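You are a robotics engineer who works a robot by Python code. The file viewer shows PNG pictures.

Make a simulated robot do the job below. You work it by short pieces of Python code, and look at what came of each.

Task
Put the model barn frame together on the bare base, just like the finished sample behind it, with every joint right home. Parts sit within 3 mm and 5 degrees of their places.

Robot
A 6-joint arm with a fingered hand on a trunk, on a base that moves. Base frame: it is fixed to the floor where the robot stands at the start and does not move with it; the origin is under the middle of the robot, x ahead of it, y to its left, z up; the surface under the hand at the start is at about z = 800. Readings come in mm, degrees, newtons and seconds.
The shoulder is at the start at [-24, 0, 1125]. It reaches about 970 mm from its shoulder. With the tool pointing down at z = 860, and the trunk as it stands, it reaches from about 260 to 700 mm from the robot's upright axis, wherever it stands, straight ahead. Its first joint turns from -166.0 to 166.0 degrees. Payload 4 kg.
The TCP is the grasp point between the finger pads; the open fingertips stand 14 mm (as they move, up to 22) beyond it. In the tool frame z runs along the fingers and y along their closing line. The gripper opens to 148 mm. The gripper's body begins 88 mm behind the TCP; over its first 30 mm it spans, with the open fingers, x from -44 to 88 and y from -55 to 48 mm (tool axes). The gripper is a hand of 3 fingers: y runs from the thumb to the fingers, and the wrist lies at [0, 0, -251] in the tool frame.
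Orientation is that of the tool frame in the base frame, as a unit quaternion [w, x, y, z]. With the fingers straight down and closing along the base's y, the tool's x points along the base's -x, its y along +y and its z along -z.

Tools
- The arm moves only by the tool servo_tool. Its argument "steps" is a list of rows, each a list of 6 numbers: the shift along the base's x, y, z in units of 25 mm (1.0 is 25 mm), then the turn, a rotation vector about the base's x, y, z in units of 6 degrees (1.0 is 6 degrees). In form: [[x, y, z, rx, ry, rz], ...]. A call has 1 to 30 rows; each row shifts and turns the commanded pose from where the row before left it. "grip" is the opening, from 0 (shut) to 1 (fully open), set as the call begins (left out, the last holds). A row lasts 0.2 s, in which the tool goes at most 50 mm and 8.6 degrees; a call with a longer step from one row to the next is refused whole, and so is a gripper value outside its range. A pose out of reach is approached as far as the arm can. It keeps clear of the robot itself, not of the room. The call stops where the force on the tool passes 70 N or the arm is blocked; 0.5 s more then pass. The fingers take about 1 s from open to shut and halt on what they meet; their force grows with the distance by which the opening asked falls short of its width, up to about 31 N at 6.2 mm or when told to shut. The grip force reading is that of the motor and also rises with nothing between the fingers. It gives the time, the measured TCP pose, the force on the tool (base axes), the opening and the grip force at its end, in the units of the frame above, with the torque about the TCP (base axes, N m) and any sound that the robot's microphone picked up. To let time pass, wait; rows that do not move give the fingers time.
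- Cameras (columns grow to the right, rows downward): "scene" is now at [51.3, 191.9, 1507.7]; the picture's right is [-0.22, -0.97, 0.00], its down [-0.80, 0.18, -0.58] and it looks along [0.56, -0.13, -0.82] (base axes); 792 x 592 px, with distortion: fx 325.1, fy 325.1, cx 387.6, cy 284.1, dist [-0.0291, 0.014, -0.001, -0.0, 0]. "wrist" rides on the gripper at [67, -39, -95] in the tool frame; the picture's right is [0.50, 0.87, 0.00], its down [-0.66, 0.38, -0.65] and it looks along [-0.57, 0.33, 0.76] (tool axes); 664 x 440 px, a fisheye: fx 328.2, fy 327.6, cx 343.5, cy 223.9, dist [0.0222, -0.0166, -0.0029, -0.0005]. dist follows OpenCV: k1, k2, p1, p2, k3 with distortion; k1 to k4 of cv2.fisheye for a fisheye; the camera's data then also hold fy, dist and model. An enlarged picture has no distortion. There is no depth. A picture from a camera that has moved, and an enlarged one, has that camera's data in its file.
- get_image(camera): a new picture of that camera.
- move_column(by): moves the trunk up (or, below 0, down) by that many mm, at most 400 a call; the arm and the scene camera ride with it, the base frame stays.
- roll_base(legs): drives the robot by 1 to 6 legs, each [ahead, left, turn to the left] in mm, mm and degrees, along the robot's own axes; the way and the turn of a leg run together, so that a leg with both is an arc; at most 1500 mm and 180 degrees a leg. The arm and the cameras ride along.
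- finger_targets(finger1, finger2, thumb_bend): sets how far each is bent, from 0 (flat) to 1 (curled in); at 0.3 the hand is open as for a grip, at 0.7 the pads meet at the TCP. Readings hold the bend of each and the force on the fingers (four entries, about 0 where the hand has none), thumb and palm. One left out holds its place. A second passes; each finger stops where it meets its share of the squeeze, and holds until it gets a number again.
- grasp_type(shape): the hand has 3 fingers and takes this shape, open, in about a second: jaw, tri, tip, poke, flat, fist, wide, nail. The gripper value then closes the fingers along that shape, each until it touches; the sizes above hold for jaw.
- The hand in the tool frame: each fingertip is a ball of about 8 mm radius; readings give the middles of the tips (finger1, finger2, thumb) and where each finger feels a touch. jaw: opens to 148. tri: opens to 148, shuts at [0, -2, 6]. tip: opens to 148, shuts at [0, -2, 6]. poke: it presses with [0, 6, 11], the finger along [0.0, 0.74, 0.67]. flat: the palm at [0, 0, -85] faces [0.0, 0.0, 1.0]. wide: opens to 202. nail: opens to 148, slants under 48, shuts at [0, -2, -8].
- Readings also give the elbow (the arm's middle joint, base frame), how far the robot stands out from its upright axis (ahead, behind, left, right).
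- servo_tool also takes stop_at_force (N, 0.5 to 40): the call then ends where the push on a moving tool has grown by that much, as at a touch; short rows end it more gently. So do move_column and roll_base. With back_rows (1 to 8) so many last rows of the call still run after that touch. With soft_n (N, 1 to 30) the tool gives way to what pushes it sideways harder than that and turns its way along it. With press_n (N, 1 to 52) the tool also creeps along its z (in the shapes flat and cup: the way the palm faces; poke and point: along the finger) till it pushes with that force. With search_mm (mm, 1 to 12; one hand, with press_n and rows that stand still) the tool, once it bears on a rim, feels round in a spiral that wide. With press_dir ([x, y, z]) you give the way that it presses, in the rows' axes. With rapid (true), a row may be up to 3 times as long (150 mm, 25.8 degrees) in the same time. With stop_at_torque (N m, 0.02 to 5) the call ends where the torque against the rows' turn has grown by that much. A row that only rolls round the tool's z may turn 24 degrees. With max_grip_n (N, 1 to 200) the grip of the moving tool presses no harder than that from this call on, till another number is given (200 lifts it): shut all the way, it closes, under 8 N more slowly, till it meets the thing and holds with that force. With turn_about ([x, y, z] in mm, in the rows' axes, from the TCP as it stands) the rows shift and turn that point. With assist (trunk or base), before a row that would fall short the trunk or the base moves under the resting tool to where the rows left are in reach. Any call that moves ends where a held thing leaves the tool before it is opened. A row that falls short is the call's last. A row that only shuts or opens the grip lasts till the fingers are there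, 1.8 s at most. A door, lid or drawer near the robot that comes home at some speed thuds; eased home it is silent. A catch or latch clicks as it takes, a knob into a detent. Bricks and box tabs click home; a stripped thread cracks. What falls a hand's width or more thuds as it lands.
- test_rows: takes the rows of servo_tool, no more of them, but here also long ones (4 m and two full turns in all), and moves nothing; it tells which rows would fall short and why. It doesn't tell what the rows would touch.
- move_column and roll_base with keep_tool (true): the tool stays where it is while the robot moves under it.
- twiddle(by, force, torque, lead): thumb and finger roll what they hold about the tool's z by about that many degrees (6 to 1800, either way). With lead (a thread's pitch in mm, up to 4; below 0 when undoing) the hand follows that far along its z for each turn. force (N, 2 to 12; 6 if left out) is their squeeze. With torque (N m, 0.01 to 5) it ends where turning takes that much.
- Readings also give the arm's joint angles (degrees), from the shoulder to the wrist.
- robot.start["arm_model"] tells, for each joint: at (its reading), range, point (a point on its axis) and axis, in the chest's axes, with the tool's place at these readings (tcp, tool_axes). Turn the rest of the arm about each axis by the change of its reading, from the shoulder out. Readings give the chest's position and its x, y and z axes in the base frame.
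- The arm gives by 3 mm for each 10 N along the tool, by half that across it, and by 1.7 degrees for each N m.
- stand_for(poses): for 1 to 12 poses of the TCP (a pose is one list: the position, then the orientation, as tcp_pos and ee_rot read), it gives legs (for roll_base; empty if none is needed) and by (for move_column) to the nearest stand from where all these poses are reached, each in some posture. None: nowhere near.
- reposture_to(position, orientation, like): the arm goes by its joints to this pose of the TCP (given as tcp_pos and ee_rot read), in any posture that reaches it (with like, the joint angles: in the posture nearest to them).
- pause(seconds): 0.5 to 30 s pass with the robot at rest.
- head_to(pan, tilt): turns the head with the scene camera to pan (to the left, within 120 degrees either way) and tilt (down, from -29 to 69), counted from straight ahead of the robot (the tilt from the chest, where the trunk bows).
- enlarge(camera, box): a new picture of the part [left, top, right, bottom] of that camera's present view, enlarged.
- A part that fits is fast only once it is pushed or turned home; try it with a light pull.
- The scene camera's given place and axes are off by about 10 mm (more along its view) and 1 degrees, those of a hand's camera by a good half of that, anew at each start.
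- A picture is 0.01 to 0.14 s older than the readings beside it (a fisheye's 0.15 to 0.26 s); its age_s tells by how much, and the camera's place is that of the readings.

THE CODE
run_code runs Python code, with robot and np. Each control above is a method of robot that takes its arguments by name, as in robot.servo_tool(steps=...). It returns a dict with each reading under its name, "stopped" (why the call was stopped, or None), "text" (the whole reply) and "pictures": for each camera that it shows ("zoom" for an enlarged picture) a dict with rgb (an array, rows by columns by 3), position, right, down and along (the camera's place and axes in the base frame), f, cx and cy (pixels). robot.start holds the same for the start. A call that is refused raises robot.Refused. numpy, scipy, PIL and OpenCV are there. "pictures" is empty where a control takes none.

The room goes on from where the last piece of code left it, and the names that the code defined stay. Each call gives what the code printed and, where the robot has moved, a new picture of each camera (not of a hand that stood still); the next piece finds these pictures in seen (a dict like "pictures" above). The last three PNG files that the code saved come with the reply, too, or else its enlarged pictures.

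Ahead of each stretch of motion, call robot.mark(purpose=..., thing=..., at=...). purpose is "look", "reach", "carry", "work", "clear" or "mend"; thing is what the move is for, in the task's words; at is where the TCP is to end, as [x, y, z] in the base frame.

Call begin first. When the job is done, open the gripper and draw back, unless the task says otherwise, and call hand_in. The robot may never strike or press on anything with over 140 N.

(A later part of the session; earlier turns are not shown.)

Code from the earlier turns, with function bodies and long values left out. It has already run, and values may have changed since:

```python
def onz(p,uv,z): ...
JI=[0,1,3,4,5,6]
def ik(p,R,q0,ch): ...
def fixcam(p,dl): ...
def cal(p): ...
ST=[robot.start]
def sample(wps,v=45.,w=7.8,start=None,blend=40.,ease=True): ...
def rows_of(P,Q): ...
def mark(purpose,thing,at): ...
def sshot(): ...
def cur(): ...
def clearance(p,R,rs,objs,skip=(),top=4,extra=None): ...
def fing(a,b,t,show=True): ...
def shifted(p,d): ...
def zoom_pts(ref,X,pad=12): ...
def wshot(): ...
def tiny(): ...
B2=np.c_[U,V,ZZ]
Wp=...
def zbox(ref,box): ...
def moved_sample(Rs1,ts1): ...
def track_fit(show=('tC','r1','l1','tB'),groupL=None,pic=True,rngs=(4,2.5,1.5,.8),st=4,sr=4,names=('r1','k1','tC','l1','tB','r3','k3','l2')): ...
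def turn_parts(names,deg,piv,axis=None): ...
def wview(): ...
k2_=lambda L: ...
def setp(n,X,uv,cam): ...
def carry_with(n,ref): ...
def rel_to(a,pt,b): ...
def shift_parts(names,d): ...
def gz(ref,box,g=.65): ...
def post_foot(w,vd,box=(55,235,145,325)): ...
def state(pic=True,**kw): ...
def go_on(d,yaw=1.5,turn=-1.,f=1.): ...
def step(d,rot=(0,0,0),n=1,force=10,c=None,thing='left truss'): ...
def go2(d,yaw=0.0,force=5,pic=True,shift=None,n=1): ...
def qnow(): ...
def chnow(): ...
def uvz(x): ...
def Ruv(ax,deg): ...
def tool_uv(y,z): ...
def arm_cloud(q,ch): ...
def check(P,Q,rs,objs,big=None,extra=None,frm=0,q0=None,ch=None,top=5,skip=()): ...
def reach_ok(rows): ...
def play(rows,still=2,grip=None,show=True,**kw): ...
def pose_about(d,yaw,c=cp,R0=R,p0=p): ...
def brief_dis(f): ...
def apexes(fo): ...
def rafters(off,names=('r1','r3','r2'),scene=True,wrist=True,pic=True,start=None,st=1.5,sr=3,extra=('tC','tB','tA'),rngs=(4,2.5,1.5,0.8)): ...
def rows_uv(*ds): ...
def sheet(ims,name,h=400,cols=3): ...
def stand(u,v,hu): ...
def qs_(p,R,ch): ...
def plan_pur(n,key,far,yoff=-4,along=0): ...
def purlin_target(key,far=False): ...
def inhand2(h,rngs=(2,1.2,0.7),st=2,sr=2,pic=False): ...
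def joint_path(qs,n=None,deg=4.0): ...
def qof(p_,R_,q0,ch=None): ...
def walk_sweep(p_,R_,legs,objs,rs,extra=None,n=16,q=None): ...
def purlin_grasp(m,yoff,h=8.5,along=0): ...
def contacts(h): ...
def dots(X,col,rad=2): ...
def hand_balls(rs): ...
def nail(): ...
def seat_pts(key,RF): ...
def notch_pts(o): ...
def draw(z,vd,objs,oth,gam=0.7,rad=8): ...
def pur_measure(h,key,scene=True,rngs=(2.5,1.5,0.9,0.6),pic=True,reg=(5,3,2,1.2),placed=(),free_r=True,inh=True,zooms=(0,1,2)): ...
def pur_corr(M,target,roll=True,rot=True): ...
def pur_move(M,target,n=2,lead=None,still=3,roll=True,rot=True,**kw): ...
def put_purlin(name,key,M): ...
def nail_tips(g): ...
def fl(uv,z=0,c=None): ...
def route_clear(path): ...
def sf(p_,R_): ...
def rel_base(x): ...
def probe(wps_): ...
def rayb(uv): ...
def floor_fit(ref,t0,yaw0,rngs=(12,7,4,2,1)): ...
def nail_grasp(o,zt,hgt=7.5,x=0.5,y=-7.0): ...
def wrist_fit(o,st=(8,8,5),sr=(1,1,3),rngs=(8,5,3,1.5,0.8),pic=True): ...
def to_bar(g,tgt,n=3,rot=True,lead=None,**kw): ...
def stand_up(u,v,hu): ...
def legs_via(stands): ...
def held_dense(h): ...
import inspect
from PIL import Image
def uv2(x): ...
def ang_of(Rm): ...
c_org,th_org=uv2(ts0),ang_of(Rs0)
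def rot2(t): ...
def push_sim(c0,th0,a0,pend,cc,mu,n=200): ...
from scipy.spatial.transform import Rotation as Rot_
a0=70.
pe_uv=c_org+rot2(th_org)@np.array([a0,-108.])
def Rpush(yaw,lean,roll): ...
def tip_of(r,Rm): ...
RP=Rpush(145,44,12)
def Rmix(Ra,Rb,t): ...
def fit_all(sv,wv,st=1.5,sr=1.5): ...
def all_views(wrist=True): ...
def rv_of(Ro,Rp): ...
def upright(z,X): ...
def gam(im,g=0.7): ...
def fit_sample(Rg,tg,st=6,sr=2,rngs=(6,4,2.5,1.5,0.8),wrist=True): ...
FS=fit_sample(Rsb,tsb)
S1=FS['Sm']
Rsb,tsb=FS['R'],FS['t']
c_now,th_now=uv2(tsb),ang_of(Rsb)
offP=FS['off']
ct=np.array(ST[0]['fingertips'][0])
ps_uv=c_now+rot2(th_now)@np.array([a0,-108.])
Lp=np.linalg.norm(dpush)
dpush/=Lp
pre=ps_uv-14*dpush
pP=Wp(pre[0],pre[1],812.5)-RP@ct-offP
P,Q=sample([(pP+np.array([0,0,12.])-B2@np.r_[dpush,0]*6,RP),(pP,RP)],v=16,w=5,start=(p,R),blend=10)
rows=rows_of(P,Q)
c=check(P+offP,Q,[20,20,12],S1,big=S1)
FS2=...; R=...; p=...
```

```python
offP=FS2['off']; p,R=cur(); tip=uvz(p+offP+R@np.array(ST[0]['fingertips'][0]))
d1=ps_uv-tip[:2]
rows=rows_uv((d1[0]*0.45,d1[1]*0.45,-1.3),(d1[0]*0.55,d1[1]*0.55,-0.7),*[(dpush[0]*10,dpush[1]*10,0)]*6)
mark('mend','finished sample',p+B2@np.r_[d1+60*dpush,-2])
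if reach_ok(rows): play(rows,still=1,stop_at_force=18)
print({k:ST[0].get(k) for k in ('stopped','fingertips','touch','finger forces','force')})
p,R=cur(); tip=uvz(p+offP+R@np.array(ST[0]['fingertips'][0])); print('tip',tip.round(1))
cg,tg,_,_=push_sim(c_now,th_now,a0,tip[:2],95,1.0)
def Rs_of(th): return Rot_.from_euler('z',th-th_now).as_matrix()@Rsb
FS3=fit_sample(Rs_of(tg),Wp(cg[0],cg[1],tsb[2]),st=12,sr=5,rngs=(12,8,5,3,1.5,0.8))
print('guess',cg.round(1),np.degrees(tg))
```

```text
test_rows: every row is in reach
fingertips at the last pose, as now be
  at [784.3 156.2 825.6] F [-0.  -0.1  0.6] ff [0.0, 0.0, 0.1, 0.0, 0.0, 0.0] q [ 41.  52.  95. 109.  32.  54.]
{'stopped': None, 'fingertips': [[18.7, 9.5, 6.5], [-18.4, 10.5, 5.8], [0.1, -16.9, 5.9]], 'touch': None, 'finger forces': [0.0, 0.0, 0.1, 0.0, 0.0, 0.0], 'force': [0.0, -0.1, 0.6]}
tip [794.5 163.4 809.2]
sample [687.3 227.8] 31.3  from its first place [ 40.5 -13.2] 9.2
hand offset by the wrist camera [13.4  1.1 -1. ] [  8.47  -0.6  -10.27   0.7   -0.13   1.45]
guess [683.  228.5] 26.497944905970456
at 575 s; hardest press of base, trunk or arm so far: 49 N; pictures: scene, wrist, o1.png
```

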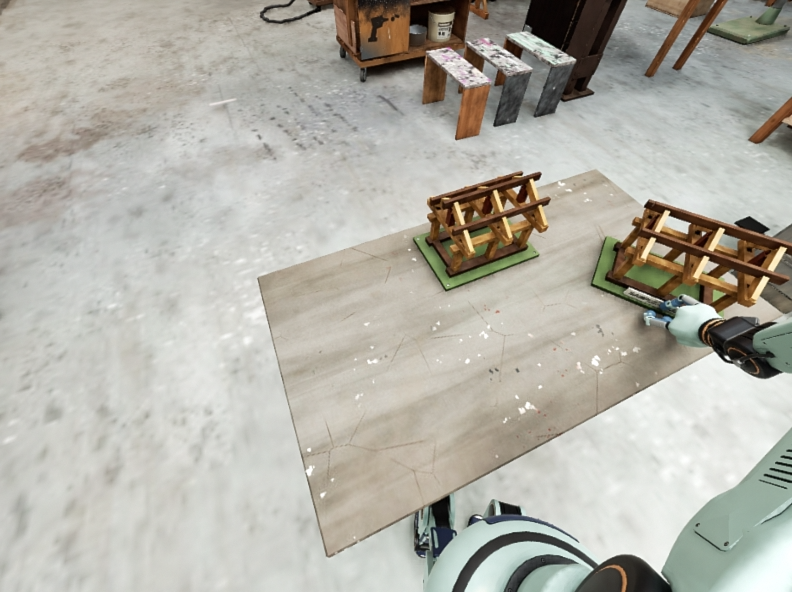

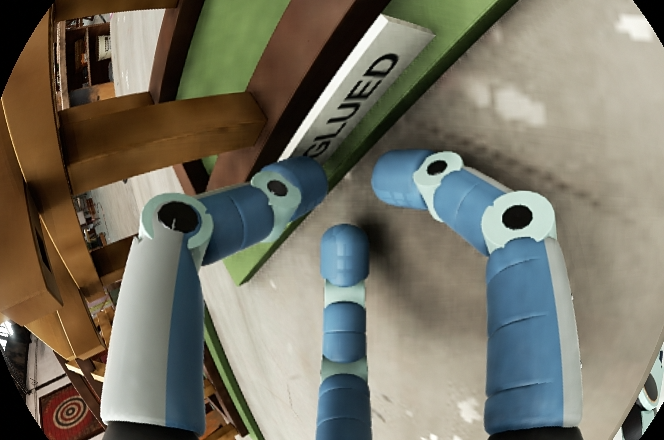

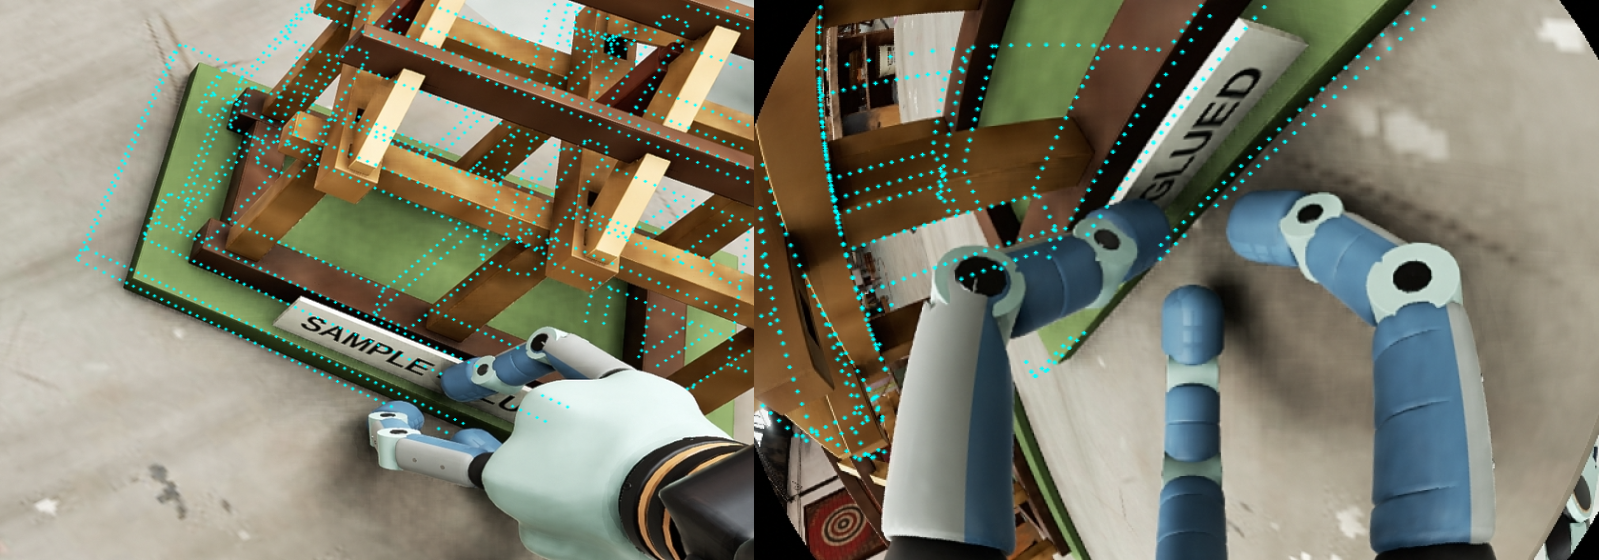

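```python
zs=FS3['zs']; k_=zs['rgb'].shape[0]/560
q=fixcam(cal(zs),FS3['VD'][zs['vid']])
A_=uv2(onz(q,np.array([134,277])*k_,812.1)[0]); B_=uv2(onz(q,np.array([197,63])*k_,812.1)[0])
bdir=(B_-A_)/np.linalg.norm(B_-A_); adir=np.array([bdir[1],-bdir[0]]); cg=(A_+B_)/2+150*adir; tg=np.arctan2(adir[1],adir[0])
print(A_,B_,np.linalg.norm(B_-A_),cg,np.degrees(tg))
FS3=fit_sample(Rs_of(tg),Wp(cg[0],cg[1],tsb[2]),st=8,sr=4,rngs=(6,4,2.5,1.5,0.8))
p,R=cur(); c3,t3=uv2(FS3['t']),ang_of(FS3['R'])
for t in ST[0]['fingertips']:
    X=uvz(p+FS3['off']+R@np.array(t)); print(np.round(rot2(-t3)@(X[:2]-c3),1),X[2].round(1))
print(clearance(p+FS3['off'],R,[21,21,17],FS3['Sm'],top=6))
```

```text
[638.7  75.7] [524.7 232.7] 194.02319448973105 [703.08 242.33] 35.98395105198978
sample [704.1 245.2] 35.3  from its first place [57.3  4.2] 13.1
hand offset by the wrist camera [-3.6 -1.8 -2.3] [-2.08 -1.88  2.85 -0.17 -0.42 -0.02]
[  27.1 -117.5] 809.5
[  -8.7 -125.8] 814.7
[   8.1 -102.1] 830.5
[('table', (0.1, 'f1tip')), ('Sbase', (10.2, 'thtip')), ('StieL', (15.9, 'cam')), ('StieM', (17.6, 'thm')), ('SrafterL', (24.4, 'cam')), ('SpostFM', (24.8, 'thtip'))]
at 575 s; hardest press of base, trunk or arm so far: 49 N; pictures: o1.png
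```

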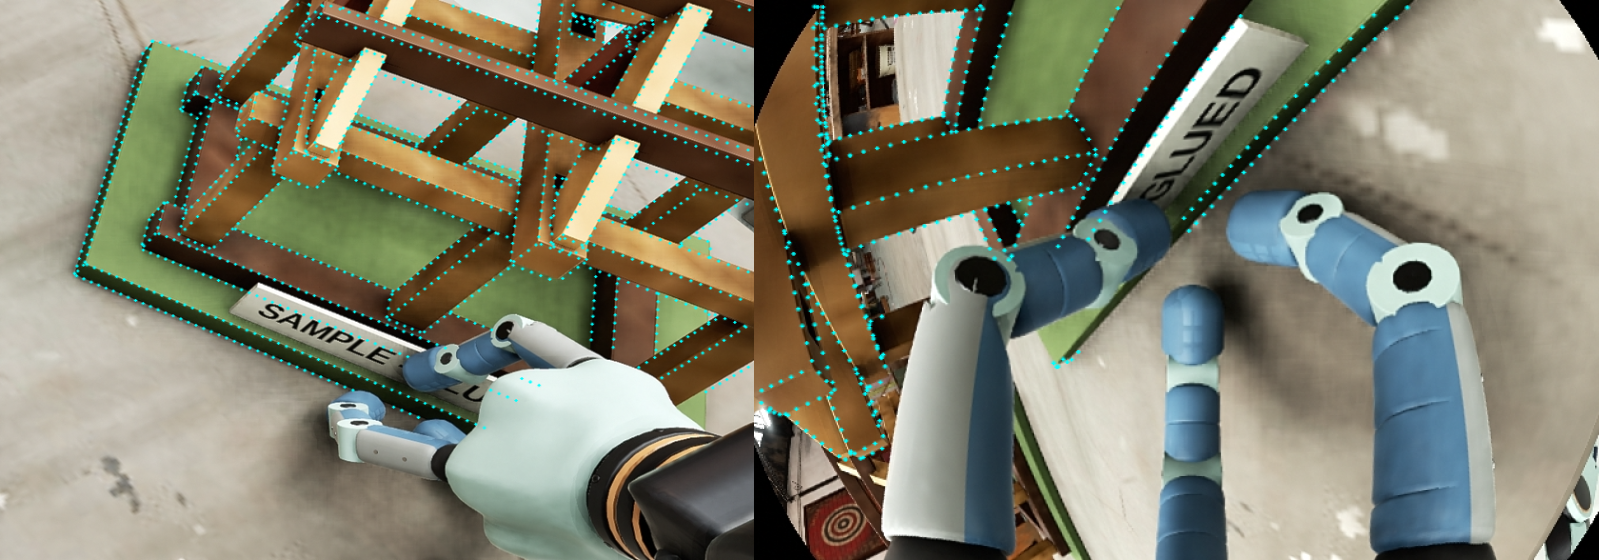

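```python
def in_s(X,c=c3,t=t3): X=uvz(X); return np.r_[rot2(-t)@(X[:2]-c),X[2]].round(1)
nm,C,rad=hand_balls(20)
for n_,c_,r_ in zip(nm,C,rad):
    if n_ in('cam',): print(n_,c_.round(0),r_,in_s(p+FS3['off']+R@c_))
s=sshot(); X=p+R@np.array([67,-39,-95.])
z1_=zoom_pts(s,[X],70); w0=wshot()
z2_=robot.enlarge(camera='wrist',box=[0,0,332,440])['pictures']['zoom']
sheet([gam(z1_['rgb']),gam(z2_['rgb'])],'o1.png',h=700,cols=2)
```

```text
cam [  72.  -42. -100.] 21.0 [ 101.9 -139.5  913.1]
cam [  66.  -38. -108.] 14.0 [  98.  -148.4  917.3]
cam [  50.  -29. -122.] 14.0 [  86.6 -166.8  923.2]
cam [  35.  -20. -135.] 14.0 [  75.1 -185.1  929. ]
at 575 s; hardest press of base, trunk or arm so far: 49 N; pictures: o1.png
```

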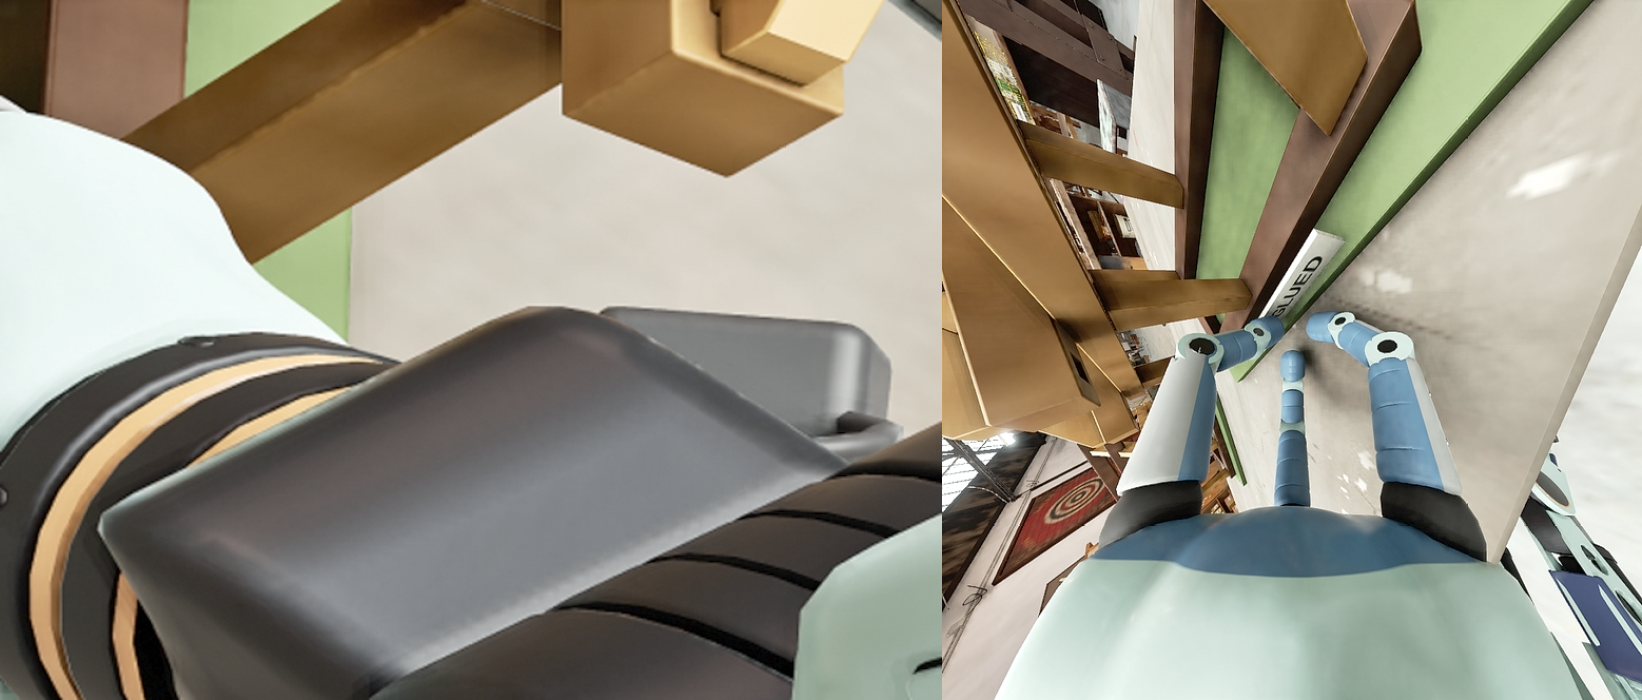

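```python
def ray_s(q,uv,Rm,tm):
    A=onz(q,np.array(uv,float),800.)[0]; o=np.array(q['position'],float); d=(A-o)/np.linalg.norm(A-o)
    f=lambda X:np.array([X@Rm[:,1],-X@Rm[:,0],X[2]])
    return f(o-np.r_[tm[:2],0]),f(d)
def tri2(r1,r2):
    A=sum(np.eye(3)-np.outer(d,d) for o,d in (r1,r2)); b=sum((np.eye(3)-np.outer(d,d))@o for o,d in (r1,r2))
    X=np.linalg.solve(A,b); return X.round(1),round(float(np.linalg.norm((np.eye(3)-np.outer(r1[1],r1[1]))@(X-r1[0]))),1)
qs1=fixcam(cal(FS['zs']),FS['VD'][FS['zs']['vid']]); k1=FS['zs']['rgb'].shape[0]/560
w=shifted(wshot(),FS3['off']); qw=cal(w); k2=440/560
for nm_,us,uw in (('top',(558,416),(1242-754,18)),('bottom',(530,440),(1308-754,45))):
    print(nm_,tri2(ray_s(qs1,np.array(us)*k1,FS['R'],FS['t']),ray_s(qw,np.array(uw)*k2,FS3['R'],FS3['t'])))
z1_=zoom_pts(w,[p+FS3['off']+R@np.array([0,-17,6.])],35)
z2_=zoom_pts(s,[p+R@np.array([0,-17,6.])],45)
sheet([gam(z1_['rgb']),gam(z2_['rgb'])],'o1.png',h=600,cols=2)
```

```text
top (array([ 74.3, -90.3, 836.9]), 0.4)
bottom (array([ 75.3, -95.5, 817.4]), 0.5)
at 575 s; hardest press of base, trunk or arm so far: 49 N; pictures: o1.png
```

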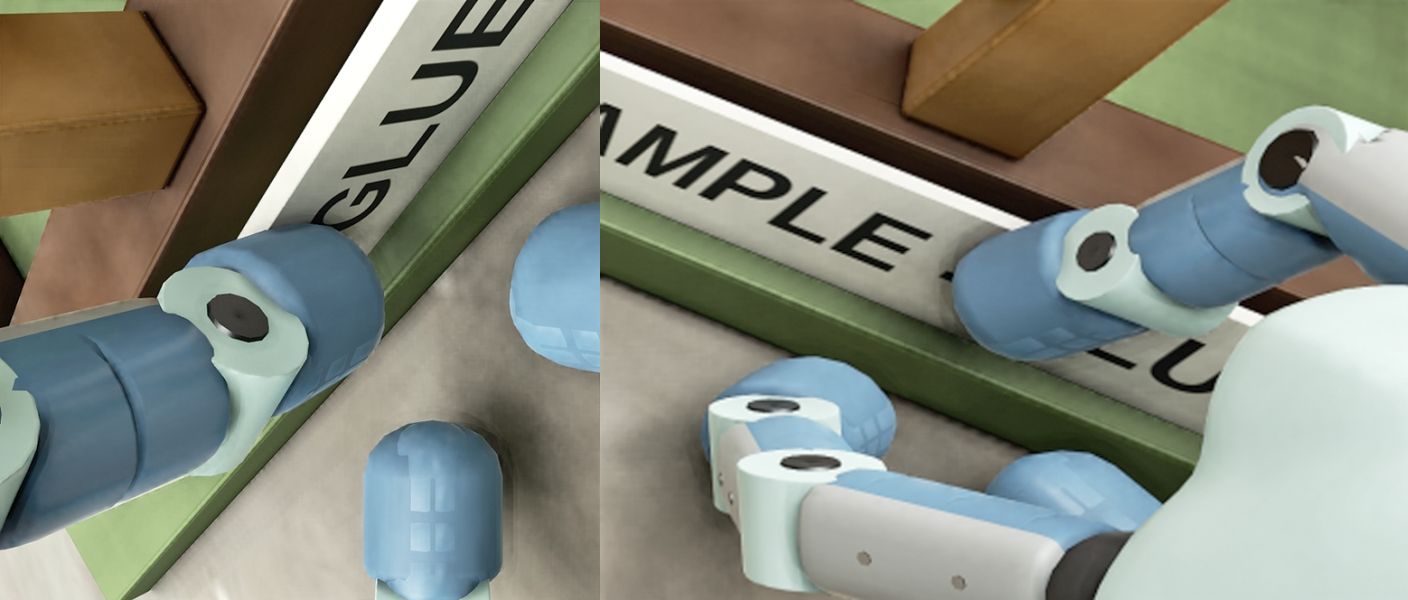

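```python
S1=FS3['Sm']; offP=FS3['off']
def push_sim2(c0,th0,b0,dirdeg,L,cc,mu,n=120):
    c=c0.copy(); th=th0; b=b0; dp=L/n*np.array([np.cos(np.radians(dirdeg)),np.sin(np.radians(dirdeg))]); bmin=b
    for i in range(n):
        v=rot2(-th)@dp; r=np.array([150.,b]); j=np.array([-r[1],r[0]])
        K=np.eye(2)+np.outer(j,j)/cc**2; f=np.linalg.solve(K,v)
        if abs(f[1])>-mu*f[0]:
            f=np.array([-1.,np.sign(f[1])*mu]); f*=v[0]/(K@f)[0]; b+=v[1]-(K@f)[1]
        c=c+rot2(th)@f; th+=j@f/cc**2; bmin=min(b,bmin)
    return c,th,b,bmin
out=[]
for b0 in (-85,-75,-60,-45):
  for dd in range(165,235,8):
    for L in (50,60,70,80):
        e=[]
        for cc in (70,95,120):
            for mu in (0.25,0.6,1.0):
                c,th,b,bm=push_sim2(c3,t3,b0,dd,L,cc,mu,40); e.append((np.linalg.norm(c-c_org),abs(np.degrees(th-th_org)),bm))
        e=np.array(e); out.append((np.mean(e[:,0]+1.5*e[:,1]),b0,dd,L,e[:,0].round(0).tolist(),e[:,1].round(0).tolist(),e[:,2].min().round(0)))
out.sort()
for o in out[:10]: print(o)
tiny()
```

```text
(np.float64(12.107741896530548), -85, 221, 80, [8.0, 3.0, 3.0, 10.0, 8.0, 8.0, 14.0, 14.0, 14.0], [7.0, 2.0, 2.0, 2.0, 0.0, 0.0, 1.0, 1.0, 1.0], np.float64(-85.0))
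(np.float64(12.853966135102269), -85, 221, 70, [14.0, 5.0, 5.0, 12.0, 8.0, 8.0, 13.0, 12.0, 12.0], [5.0, 0.0, 0.0, 0.0, 1.0, 1.0, 3.0, 3.0, 3.0], np.float64(-85.0))
(np.float64(13.021405302263807), -85, 213, 70, [11.0, 3.0, 3.0, 11.0, 6.0, 6.0, 12.0, 10.0, 10.0], [4.0, 2.0, 2.0, 0.0, 4.0, 4.0, 4.0, 5.0, 5.0], np.float64(-85.0))
(np.float64(14.221523934287987), -75, 221, 70, [11.0, 6.0, 6.0, 11.0, 10.0, 10.0, 14.0, 14.0, 14.0], [3.0, 1.0, 1.0, 1.0, 2.0, 2.0, 4.0, 4.0, 4.0], np.float64(-75.0))
(np.float64(14.763041699369085), -75, 221, 80, [8.0, 7.0, 7.0, 12.0, 12.0, 12.0, 17.0, 17.0, 17.0], [5.0, 2.0, 2.0, 1.0, 0.0, 0.0, 2.0, 2.0, 2.0], np.float64(-75.0))
(np.float64(15.745721322182753), -85, 213, 80, [6.0, 10.0, 10.0, 11.0, 12.0, 12.0, 15.0, 15.0, 15.0], [6.0, 1.0, 1.0, 1.0, 2.0, 2.0, 2.0, 4.0, 4.0], np.float64(-85.0))
(np.float64(16.27985843624703), -75, 213, 70, [9.0, 6.0, 6.0, 12.0, 10.0, 10.0, 14.0, 13.0, 13.0], [2.0, 3.0, 3.0, 2.0, 5.0, 5.0, 5.0, 6.0, 6.0], np.float64(-75.0))
(np.float64(16.517159544504718), -75, 229, 80, [10.0, 7.0, 7.0, 13.0, 12.0, 12.0, 18.0, 18.0, 18.0], [6.0, 4.0, 4.0, 2.0, 2.0, 2.0, 0.0, 0.0, 0.0], np.float64(-75.0))
(np.float64(16.9095184494904), -85, 205, 60, [16.0, 3.0, 3.0, 14.0, 4.0, 4.0, 14.0, 7.0, 7.0], [1.0, 7.0, 7.0, 3.0, 7.0, 7.0, 5.0, 8.0, 8.0], np.float64(-85.0))
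(np.float64(16.965101510812545), -85, 229, 80, [13.0, 8.0, 8.0, 12.0, 11.0, 11.0, 16.0, 16.0, 16.0], [8.0, 5.0, 5.0, 3.0, 3.0, 3.0, 1.0, 1.0, 1.0], np.float64(-85.0))
at 575 s; hardest press of base, trunk or arm so far: 49 N; pictures: o1.png
```

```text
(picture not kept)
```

```python
ft=np.array(ST[0]['fingertips']); rsP=[21,21,17]
b0=-80.; dd=np.radians(217); d2=np.array([np.cos(dd),np.sin(dd)]); L2=70.
s2=c3+rot2(t3)@np.array([158.,b0]); e2=s2+L2*d2
ce,te,_,_=push_sim2(c3,t3,b0,217,L2,95,0.3); Se=moved_sample(Rs_of(te),Wp(ce[0],ce[1],tsb[2]))
qn=qnow(); chn=chnow()
for yaw in (160,175,190):
  for lean in (35,44):
    for roll in (-24,-12):
        Rm=Rpush(yaw,lean,roll); o=[]
        for puv,Sm in ((s2,S1),(e2,Se)):
            p_=Wp(puv[0],puv[1],811.5)-Rm@ft[1]
            q,e=ik(p_,Rm,qn,chn)
            o.append((clearance(p_,Rm,rsP,Sm,skip=('f2tip','f2d'),top=3),np.round(q[JI]).tolist(),round(e,1)))
        print(yaw,lean,roll,o)
# what stands near the wrist's place? project it into the present wrist picture and the start picture
print(uvz(Wp(s2[0],s2[1],811.5)-Rpush(175,40,-12)@np.array([0,0,257.])).round(0))
Image.fromarray(robot.start['pictures']['scene']['rgb']).save('o1.png')
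```

```text
160 35 -24 [([('SplateF', (3.8, 'thp')), ('Sbase', (5.1, 'f2m')), ('table', (9.4, 'f2m'))], [51.0, 73.0, 42.0, 48.0, 54.0, 65.0], 0.0), ([('SplateF', (2.5, 'thp')), ('SpostFL', (6.9, 'thm')), ('Sbase', (7.9, 'f2m'))], [46.0, 65.0, 59.0, 54.0, 45.0, 60.0], 0.0)]
160 35 -12 [([('Sbase', (3.7, 'f2m')), ('table', (6.6, 'f1tip')), ('SplateF', (11.2, 'thm'))], [52.0, 74.0, 41.0, 48.0, 54.0, 77.0], 0.0), ([('Sbase', (6.4, 'f2m')), ('table', (6.6, 'f1tip')), ('SplateF', (7.9, 'thm'))], [47.0, 65.0, 58.0, 54.0, 45.0, 72.0], 0.0)]
160 44 -24 [([('Sbase', (4.4, 'f2m')), ('table', (6.6, 'f2m')), ('SplateF', (7.1, 'thm'))], [54.0, 73.0, 47.0, 62.0, 53.0, 52.0], 0.0), ([('SplateF', (6.0, 'thm')), ('table', (6.6, 'f2m')), ('Sbase', (7.6, 'f2m'))], [49.0, 65.0, 63.0, 70.0, 46.0, 44.0], 0.0)]
160 44 -12 [([('Sbase', (2.8, 'f2m')), ('table', (7.5, 'f1tip')), ('SplateF', (15.8, 'thm'))], [54.0, 73.0, 46.0, 62.0, 54.0, 64.0], 0.0), ([('Sbase', (6.0, 'f2m')), ('table', (7.5, 'f1tip')), ('SplateF', (13.5, 'thm'))], [49.0, 66.0, 62.0, 70.0, 47.0, 56.0], 0.0)]
175 35 -24 [([('SplateF', (3.1, 'thp')), ('SpostFL', (6.5, 'thm')), ('Sbase', (8.1, 'thtip'))], [52.0, 87.0, 12.0, 42.0, 73.0, 65.0], 5.7), ([('SplateF', (2.1, 'thp')), ('Sbase', (4.1, 'thtip')), ('SpostFL', (5.1, 'thm'))], [47.0, 72.0, 43.0, 47.0, 59.0, 56.0], 0.0)]
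175 35 -12 [([('table', (6.6, 'f1tip')), ('SplateF', (7.2, 'thm')), ('Sbase', (7.6, 'f2m'))], [52.0, 87.0, 12.0, 43.0, 72.0, 77.0], 7.6), ([('SplateF', (5.1, 'thm')), ('table', (6.6, 'f1tip')), ('Sbase', (8.5, 'thtip'))], [47.0, 73.0, 41.0, 47.0, 60.0, 69.0], 0.0)]
175 44 -24 [([('table', (6.6, 'f2m')), ('SplateF', (8.2, 'thm')), ('Sbase', (9.0, 'f2m'))], [54.0, 89.0, 12.0, 52.0, 74.0, 59.0], 5.0), ([('table', (6.6, 'f2m')), ('SplateF', (7.2, 'thm')), ('Sbase', (7.9, 'thtip'))], [50.0, 73.0, 45.0, 58.0, 61.0, 47.0], 0.0)]
175 44 -12 [([('Sbase', (7.3, 'f2m')), ('table', (7.5, 'f1tip')), ('SplateF', (12.9, 'thm'))], [54.0, 89.0, 12.0, 52.0, 73.0, 71.0], 7.1), ([('table', (7.5, 'f1tip')), ('Sbase', (10.3, 'f2m')), ('SplateF', (10.9, 'thm'))], [50.0, 74.0, 43.0, 58.0, 62.0, 60.0], 0.0)]
190 35 -24 [([('Sbase', (3.2, 'thtip')), ('SplateF', (5.1, 'thp')), ('SpostFL', (7.3, 'thm'))], [52.0, 87.0, 12.0, 42.0, 76.0, 53.0], 27.3), ([('Sbase', (0.3, 'thtip')), ('SplateF', (4.2, 'thp')), ('SpostFL', (7.2, 'thm'))], [47.0, 86.0, 12.0, 42.0, 78.0, 57.0], 5.4)]
190 35 -12 [([('SplateF', (4.7, 'thm')), ('table', (6.6, 'f1tip')), ('Sbase', (7.2, 'thtip'))], [52.0, 87.0, 12.0, 42.0, 76.0, 65.0], 29.6), ([('Sbase', (2.8, 'f1tip')), ('SplateF', (3.8, 'thm')), ('table', (6.6, 'f1tip'))], [47.0, 87.0, 12.0, 42.0, 78.0, 69.0], 7.6)]
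190 44 -24 [([('table', (6.6, 'f2m')), ('Sbase', (7.1, 'thtip')), ('SplateF', (10.7, 'thm'))], [54.0, 89.0, 12.0, 51.0, 78.0, 49.0], 31.7), ([('Sbase', (2.7, 'f1tip')), ('table', (6.6, 'f2m')), ('SplateF', (9.7, 'thm'))], [50.0, 89.0, 12.0, 51.0, 80.0, 52.0], 8.3)]
190 44 -12 [([('table', (7.5, 'f1tip')), ('SplateF', (10.5, 'thm')), ('Sbase', (10.5, 'f1tip'))], [54.0, 89.0, 12.0, 51.0, 77.0, 61.0], 34.1), ([('Sbase', (3.7, 'f1tip')), ('table', (7.5, 'f1tip')), ('SplateF', (9.0, 'thm'))], [50.0, 89.0, 12.0, 51.0, 79.0, 64.0], 10.6)]
[1044.  257. 1008.]
at 575 s; hardest press of base, trunk or arm so far: 49 N; pictures: o1.png
```

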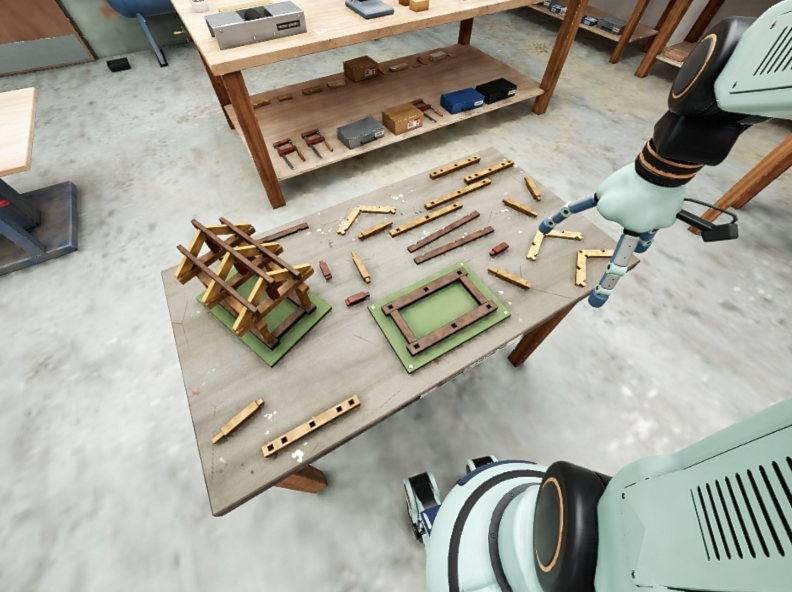

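```python
RQ=Rpush(163,45,-12)
def Ws(a,b,z): X=c3+rot2(t3)@np.array([a,b]); return Wp(X[0],X[1],z)
p,R=cur(); print(in_s(p+offP))
pQ=Ws(172,b0,813.)-RQ@ft[1]-offP; print(in_s(pQ+offP))
wps=[(Ws(35,-140,845)-offP,R),(Ws(165,-145,855)-offP,Rmix(R,RQ,0.6)),(Ws(196,-95,848)-offP,RQ),(pQ+np.array([0,0,6.])+B2@np.r_[-d2*5,0],RQ),(pQ,RQ)]
P,Q=sample(wps,v=28,w=6,start=(p,R),blend=25)
rows=rows_of(P,Q); print([in_s(x+offP).round(0).tolist() for x in P])
c=check(P+offP,Q,rsP,S1,big=S1,frm=1)
print([round(min(d[1][0] for d in clearance(x+offP,Rm,rsP,S1,top=3) if d[0]!='table')) for x,Rm in zip(P,Q.as_matrix())])
print(reach_ok(rows+rows_uv(*[(d2[0]*12,d2[1]*12,0)]*7)))
tiny()
```

```text
[  10.1 -118.4  823.3]
[180.9 -65.7 827.1]
[[10.0, -118.0, 823.0], [18.0, -125.0, 830.0], [33.0, -135.0, 840.0], [58.0, -141.0, 847.0], [85.0, -142.0, 849.0], [111.0, -143.0, 851.0], [138.0, -144.0, 853.0], [163.0, -140.0, 854.0], [177.0, -125.0, 852.0], [189.0, -106.0, 850.0], [191.0, -82.0, 841.0], [186.0, -68.0, 833.0], [181.0, -66.0, 827.0]]
n 13 ikerr 0.00 q end [55. 78. 37. 59. 60. 66.] min [40. 49. 37. 59. 31. 53.] max [ 58.  78.  98. 110.  60.  66.] maxstep 13.0
 hand [('table', (3.8, 'f2tip', 12)), ('Sbase', (13.9, 'f2tip', 12)), ('StieM', (17.1, 'thm', 1)), ('StieL', (19.1, 'thm', 4)), ('SrafterL', (25.7, 'thm', 5))]
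 arm [('SrafterL', (135.2, 1)), ('SpurlinF', (149.2, 12))]
[10, 17, 28, 30, 19, 20, 28, 42, 41, 34, 27, 19, 14]
 test_rows: every row is in reach
fingertips at the last pose, as now be
True
at 575 s; hardest press of base, trunk or arm so far: 49 N; pictures: scene, wrist, o1.png
```

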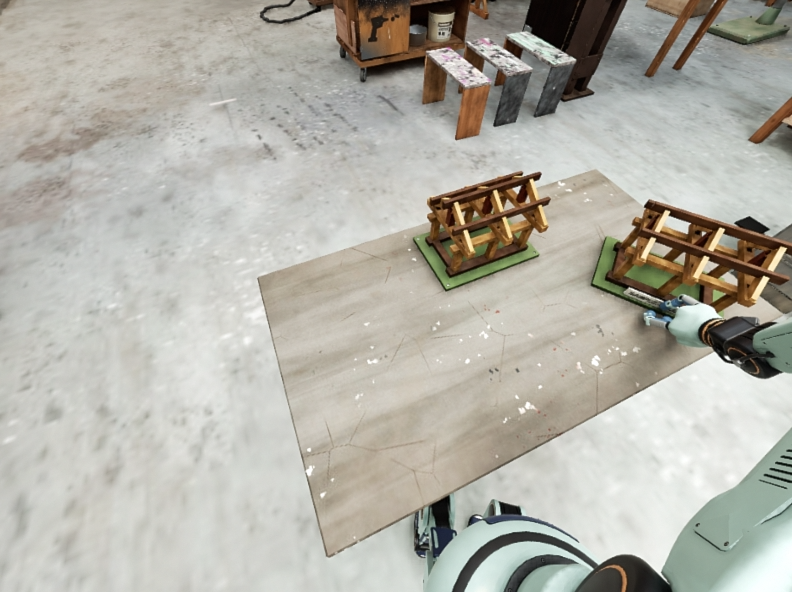

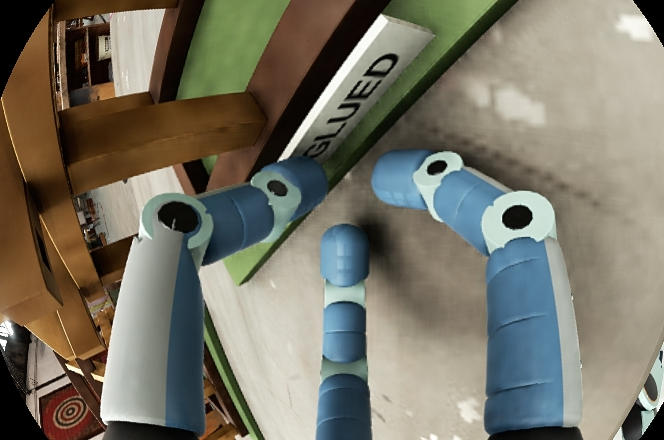

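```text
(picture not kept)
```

```python
pQ2=Ws(177,b0,819.)-RQ@ft[1]-offP
wps=[(Ws(35,-140,845)-offP,R),(Ws(165,-145,855)-offP,Rmix(R,RQ,0.6)),(Ws(194,-95,848)-offP,RQ),(pQ2,RQ)]
P,Q=sample(wps,v=21,w=5,start=(p,R),blend=25)
rows=rows_of(P,Q)
c=check(P+offP,Q,rsP,S1,big=S1,frm=1)
if c['hand']>8 and reach_ok(rows):
    mark('mend','finished sample',pQ2); play(rows,still=1)
    FS4=fit_sample(FS3['R'],FS3['t'],st=3,sr=1.5,rngs=(4,2.5,1.5,0.8))
    p,R=cur(); c4,t4=uv2(FS4['t']),ang_of(FS4['R'])
    for t in ST[0]['fingertips']: print(in_s(p+FS4['off']+R@np.array(t),c4,t4))
else: tiny()
```

```text
n 16 ikerr 0.00 q end [56. 78. 35. 59. 61. 67.] min [40. 49. 35. 59. 31. 53.] max [ 58.  78.  98. 110.  61.  67.] maxstep 9.8
 hand [('table', (4.9, 'f1tip', 1)), ('Sbase', (15.3, 'f1tip', 1)), ('StieM', (16.8, 'thm', 1)), ('StieL', (19.5, 'thm', 6)), ('SrafterL', (25.2, 'thm', 6))]
 arm [('SrafterL', (132.9, 1)), ('SpurlinF', (154.2, 15))]
at 575 s; hardest press of base, trunk or arm so far: 49 N; pictures: o1.png
```

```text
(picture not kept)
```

```python
if reach_ok(rows):
    mark('mend','finished sample',pQ2); play(rows,still=1)
    FS4=fit_sample(FS3['R'],FS3['t'],st=3,sr=1.5,rngs=(4,2.5,1.5,0.8))
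    p,R=cur(); c4,t4=uv2(FS4['t']),ang_of(FS4['R'])
    for t in ST[0]['fingertips']: print(in_s(p+FS4['off']+R@np.array(t),c4,t4))
else: tiny()
```

```text
test_rows: every row is in reach
fingertips at the last pose, as now be
  at [895.6 299.5 836.9] F [-0.1  0.3 -0.5] ff [0.0, 0.0, 0.0, 0.1, 0.0, 0.0] q [56. 78. 35. 59. 61. 67.]
sample [704.  245.5] 35.3  from its first place [57.2  4.5] 13.2
hand offset by the wrist camera [-0.6 -1.5 -3.4] [ 1.44 -2.14  1.27 -0.1  -0.4   0.02]
[201.7 -54.6 825.1]
[177.1 -81.8 819.4]
[173.8 -57.1 841.1]
at 579 s; hardest press of base, trunk or arm so far: 49 N; pictures: scene, wrist, o1.png
```

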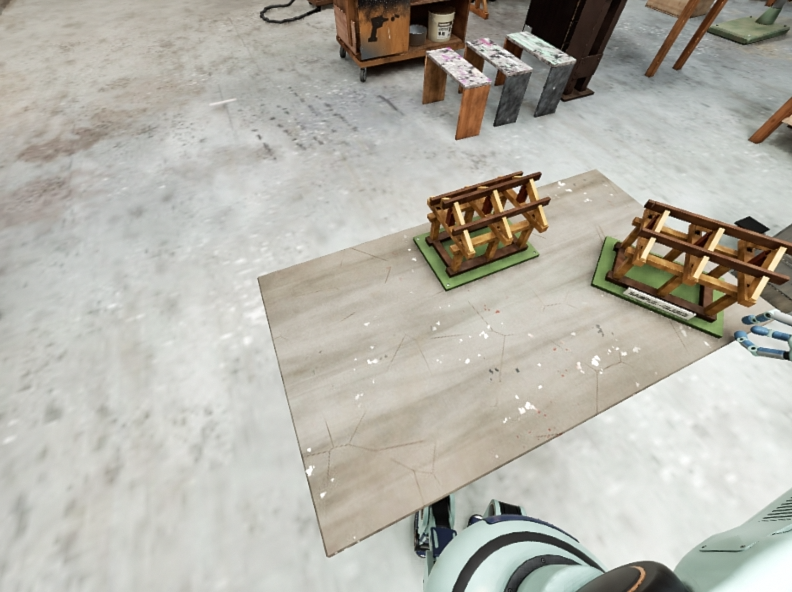

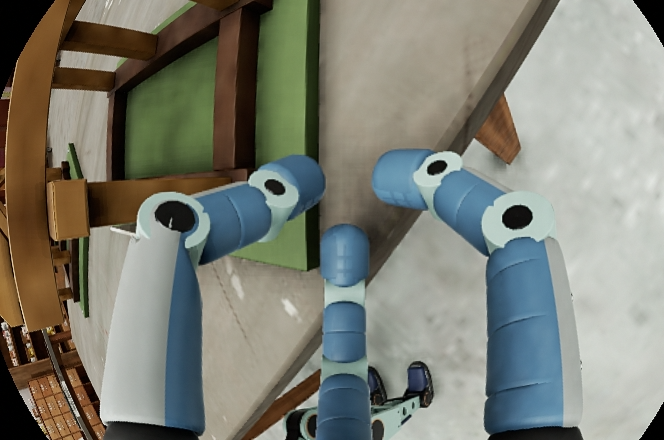

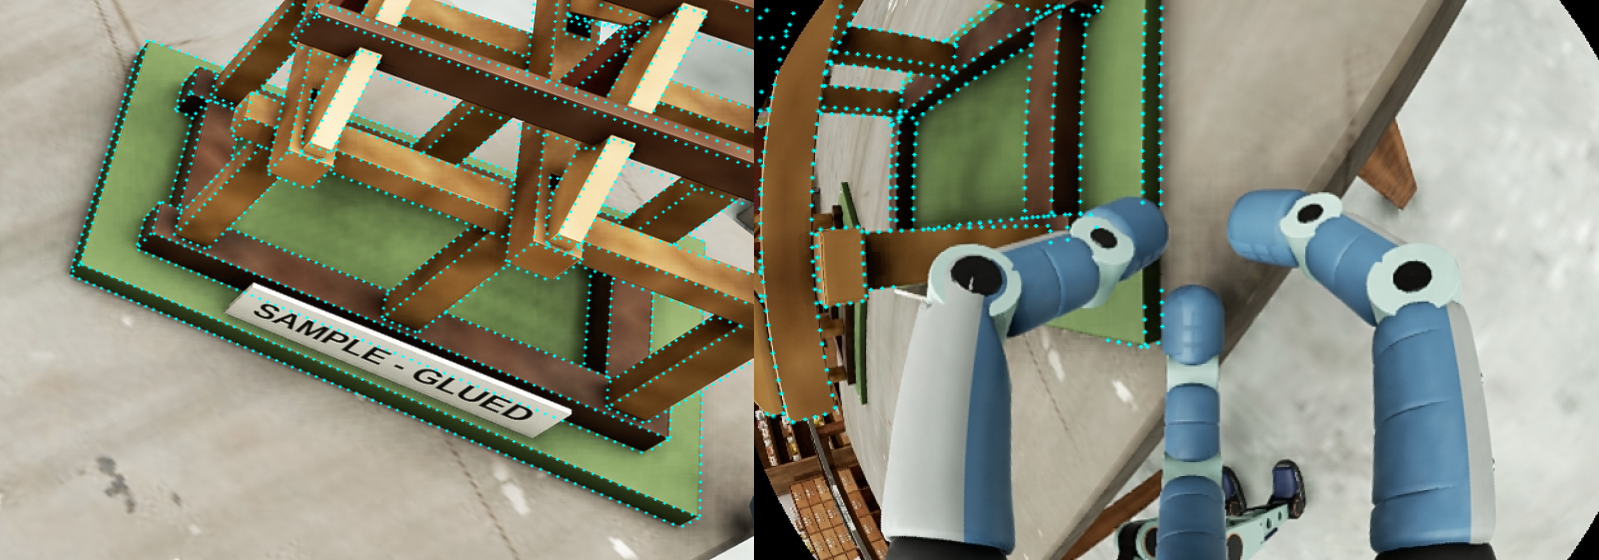

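```python
offP=FS4['off']
rows=rows_uv((d2[0]*6,d2[1]*6,-3.5),(d2[0]*7,d2[1]*7,-2.7),(d2[0]*6,d2[1]*6,-0.5),*[(d2[0]*68/7,d2[1]*68/7,0)]*7)
mark('mend','finished sample',p+B2@np.r_[d2*87,-6.7])
if reach_ok(rows): play(rows,still=1,stop_at_force=18)
print({k:ST[0].get(k) for k in ('stopped','fingertips','touch','finger forces','force')})
p,R=cur()
tiny()
```

```text
test_rows: every row is in reach
fingertips at the last pose, as now be
  at [829.9 251.2 835.8] F [ 6.9  4.8 10.5] ff [0.0, 10.0, 0.1, 0.0, 10.1, 0.0] q [50. 67. 59. 68. 51. 56.]
{'stopped': None, 'fingertips': [[18.7, 9.5, 6.5], [-16.4, 11.2, 6.0], [0.7, -15.9, 5.9]], 'touch': [None, [-19.7, 17.5, 10.5], [-4.7, -23.1, 8.2]], 'finger forces': [0.0, 10.0, 0.1, 0.0, 10.1, 0.0], 'force': [5.2, 6.6, 10.5]}
at 583 s; hardest press of base, trunk or arm so far: 49 N; pictures: scene, wrist, o1.png
```

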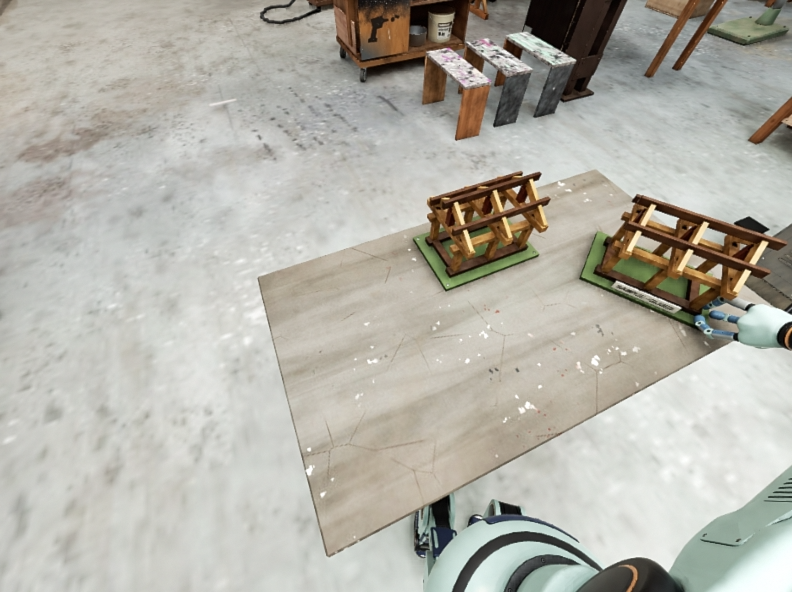

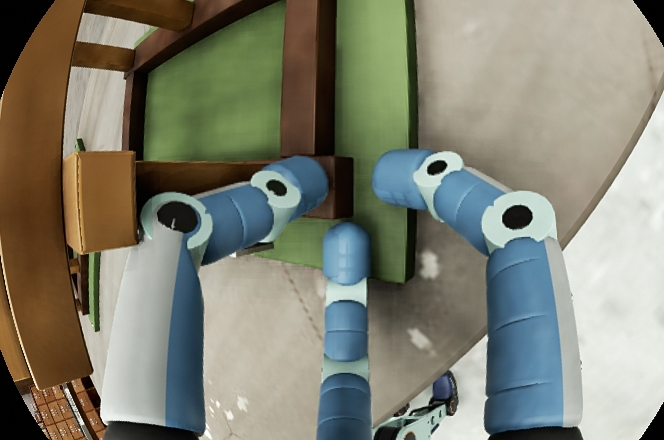

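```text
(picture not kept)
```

```python
s=sshot(); q=fixcam(cal(s),FS4['VD'][FS4['zs']['vid']])
zs=zbox(s,[570,180,792,345])
Image.fromarray(zs['rgb']).save('o2.png')
A_=uv2(onz(q,np.array([580.5,276.]),812.1)[0]); B_=uv2(onz(q,np.array([598.,232.]),812.1)[0])
bdir=(B_-A_)/np.linalg.norm(B_-A_); adir=np.array([bdir[1],-bdir[0]]); cg=(A_+B_)/2+150*adir; tg=np.arctan2(adir[1],adir[0])
print(A_,B_,np.linalg.norm(B_-A_),cg,np.degrees(tg))
FS5=fit_sample(Rs_of(tg),Wp(cg[0],cg[1],tsb[2]),st=10,sr=5,rngs=(8,6,4,2.5,1.5,0.8))
c5,t5=uv2(FS5['t']),ang_of(FS5['R'])
for t in ST[0]['fingertips']: print(in_s(p+FS5['off']+R@np.array(t),c5,t5))
print(clearance(p+FS5['off'],R,rsP,FS5['Sm'],top=6))
```

```text
[609.   65.4] [503.7 227.4] 193.21513915840032 [682.12 228.15] 33.02386755579665
sample [678.4 230.2] 34.2  from its first place [ 31.6 -10.8] 12.0
hand offset by the wrist camera [-1.6 -4.7 -3.9] [ 0.28 -0.62  3.37 -0.24 -0.76  0.23]
[148.5 -57.5 823.3]
[126.  -83.8 817.4]
[121.7 -60.4 838.9]
[('SplateF', (-5.3, 'thm')), ('SpostFL', (-2.9, 'thm')), ('Sbase', (-2.8, 'f2tip')), ('StieL', (8.1, 'thp')), ('table', (8.5, 'f2tip')), ('SrafterL', (15.5, 'thp'))]
at 583 s; hardest press of base, trunk or arm so far: 49 N; pictures: o2.png, o1.png
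```

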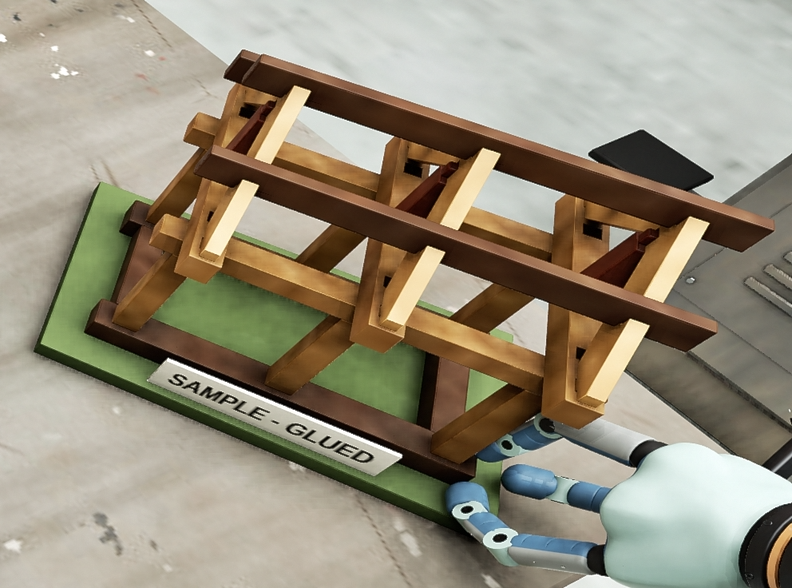

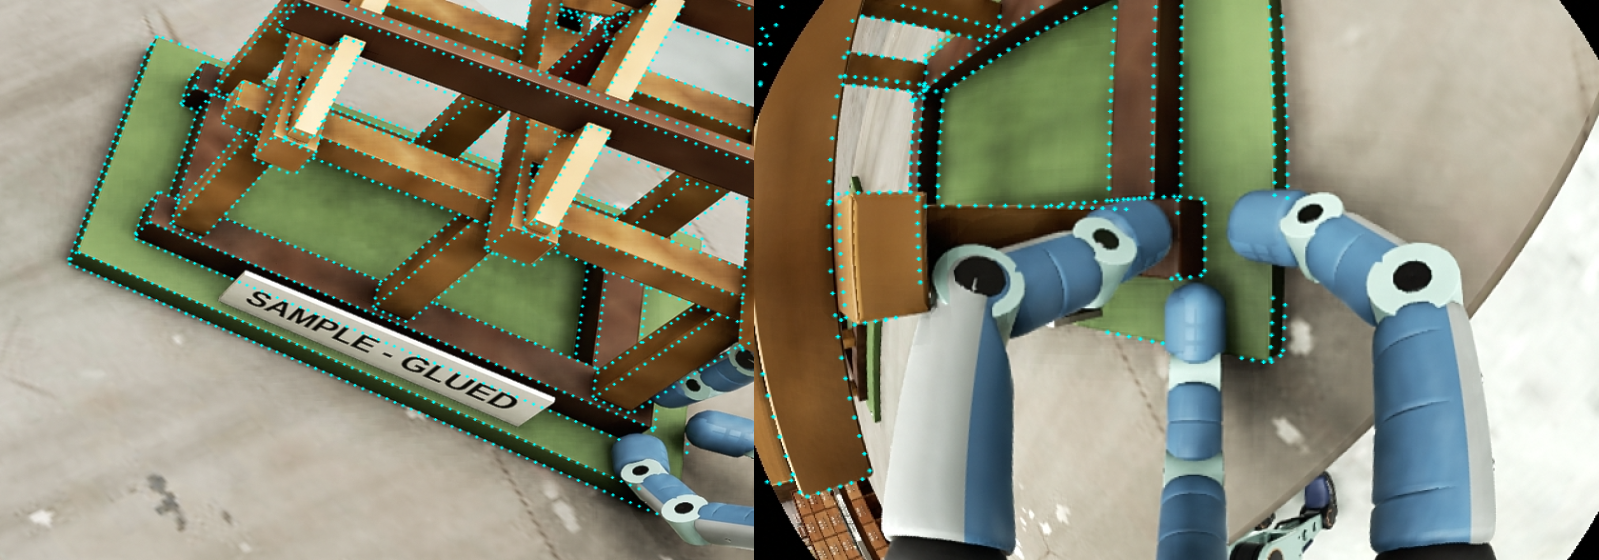

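```python
def push_sim3(c0,th0,r0,dirdeg,L,cc,mu,n=40):
    c=c0.copy(); th=th0; b=r0[1]; dp=L/n*np.array([np.cos(np.radians(dirdeg)),np.sin(np.radians(dirdeg))])
    for i in range(n):
        v=rot2(-th)@dp; r=np.array([r0[0],b]); j=np.array([-r[1],r[0]])
        K=np.eye(2)+np.outer(j,j)/cc**2; f=np.linalg.solve(K,v)
        if abs(f[1])>-mu*f[0]:
            f=np.array([-1.,np.sign(f[1])*mu]); f*=v[0]/(K@f)[0]; b+=v[1]-(K@f)[1]
        c=c+rot2(th)@f; th+=j@f/cc**2
    return c,th,b
for dd in (200,210,220,230,240):
    for L in (25,35):
        print(dd,L,[(round(np.linalg.norm(c-c_org)),round(np.degrees(th-th_org)),round(b)) for cc in (80,120) for mu in (0.25,0.8) for c,th,b in [push_sim3(c5,t5,(114,-60),dd,L,cc,mu)]])
tiny()
```

```text
200 25 [(21, 7, -51), (17, 10, -60), (21, 10, -55), (18, 11, -60)]
200 35 [(20, 6, -48), (16, 9, -60), (21, 9, -53), (18, 10, -60)]
210 25 [(21, 7, -54), (18, 9, -60), (21, 9, -59), (20, 10, -60)]
210 35 [(19, 5, -53), (17, 7, -60), (21, 8, -59), (20, 8, -60)]
220 25 [(21, 7, -58), (20, 7, -60), (23, 9, -60), (23, 9, -60)]
220 35 [(19, 5, -58), (19, 5, -60), (23, 7, -60), (23, 7, -60)]
230 25 [(22, 6, -60), (22, 6, -60), (25, 8, -60), (25, 8, -60)]
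230 35 [(21, 4, -60), (21, 4, -60), (25, 6, -60), (25, 6, -60)]
240 25 [(25, 5, -60), (25, 5, -60), (28, 7, -60), (28, 7, -60)]
240 35 [(24, 3, -60), (24, 3, -60), (29, 5, -60), (29, 5, -60)]
at 583 s; hardest press of base, trunk or arm so far: 49 N; pictures: o1.png
```

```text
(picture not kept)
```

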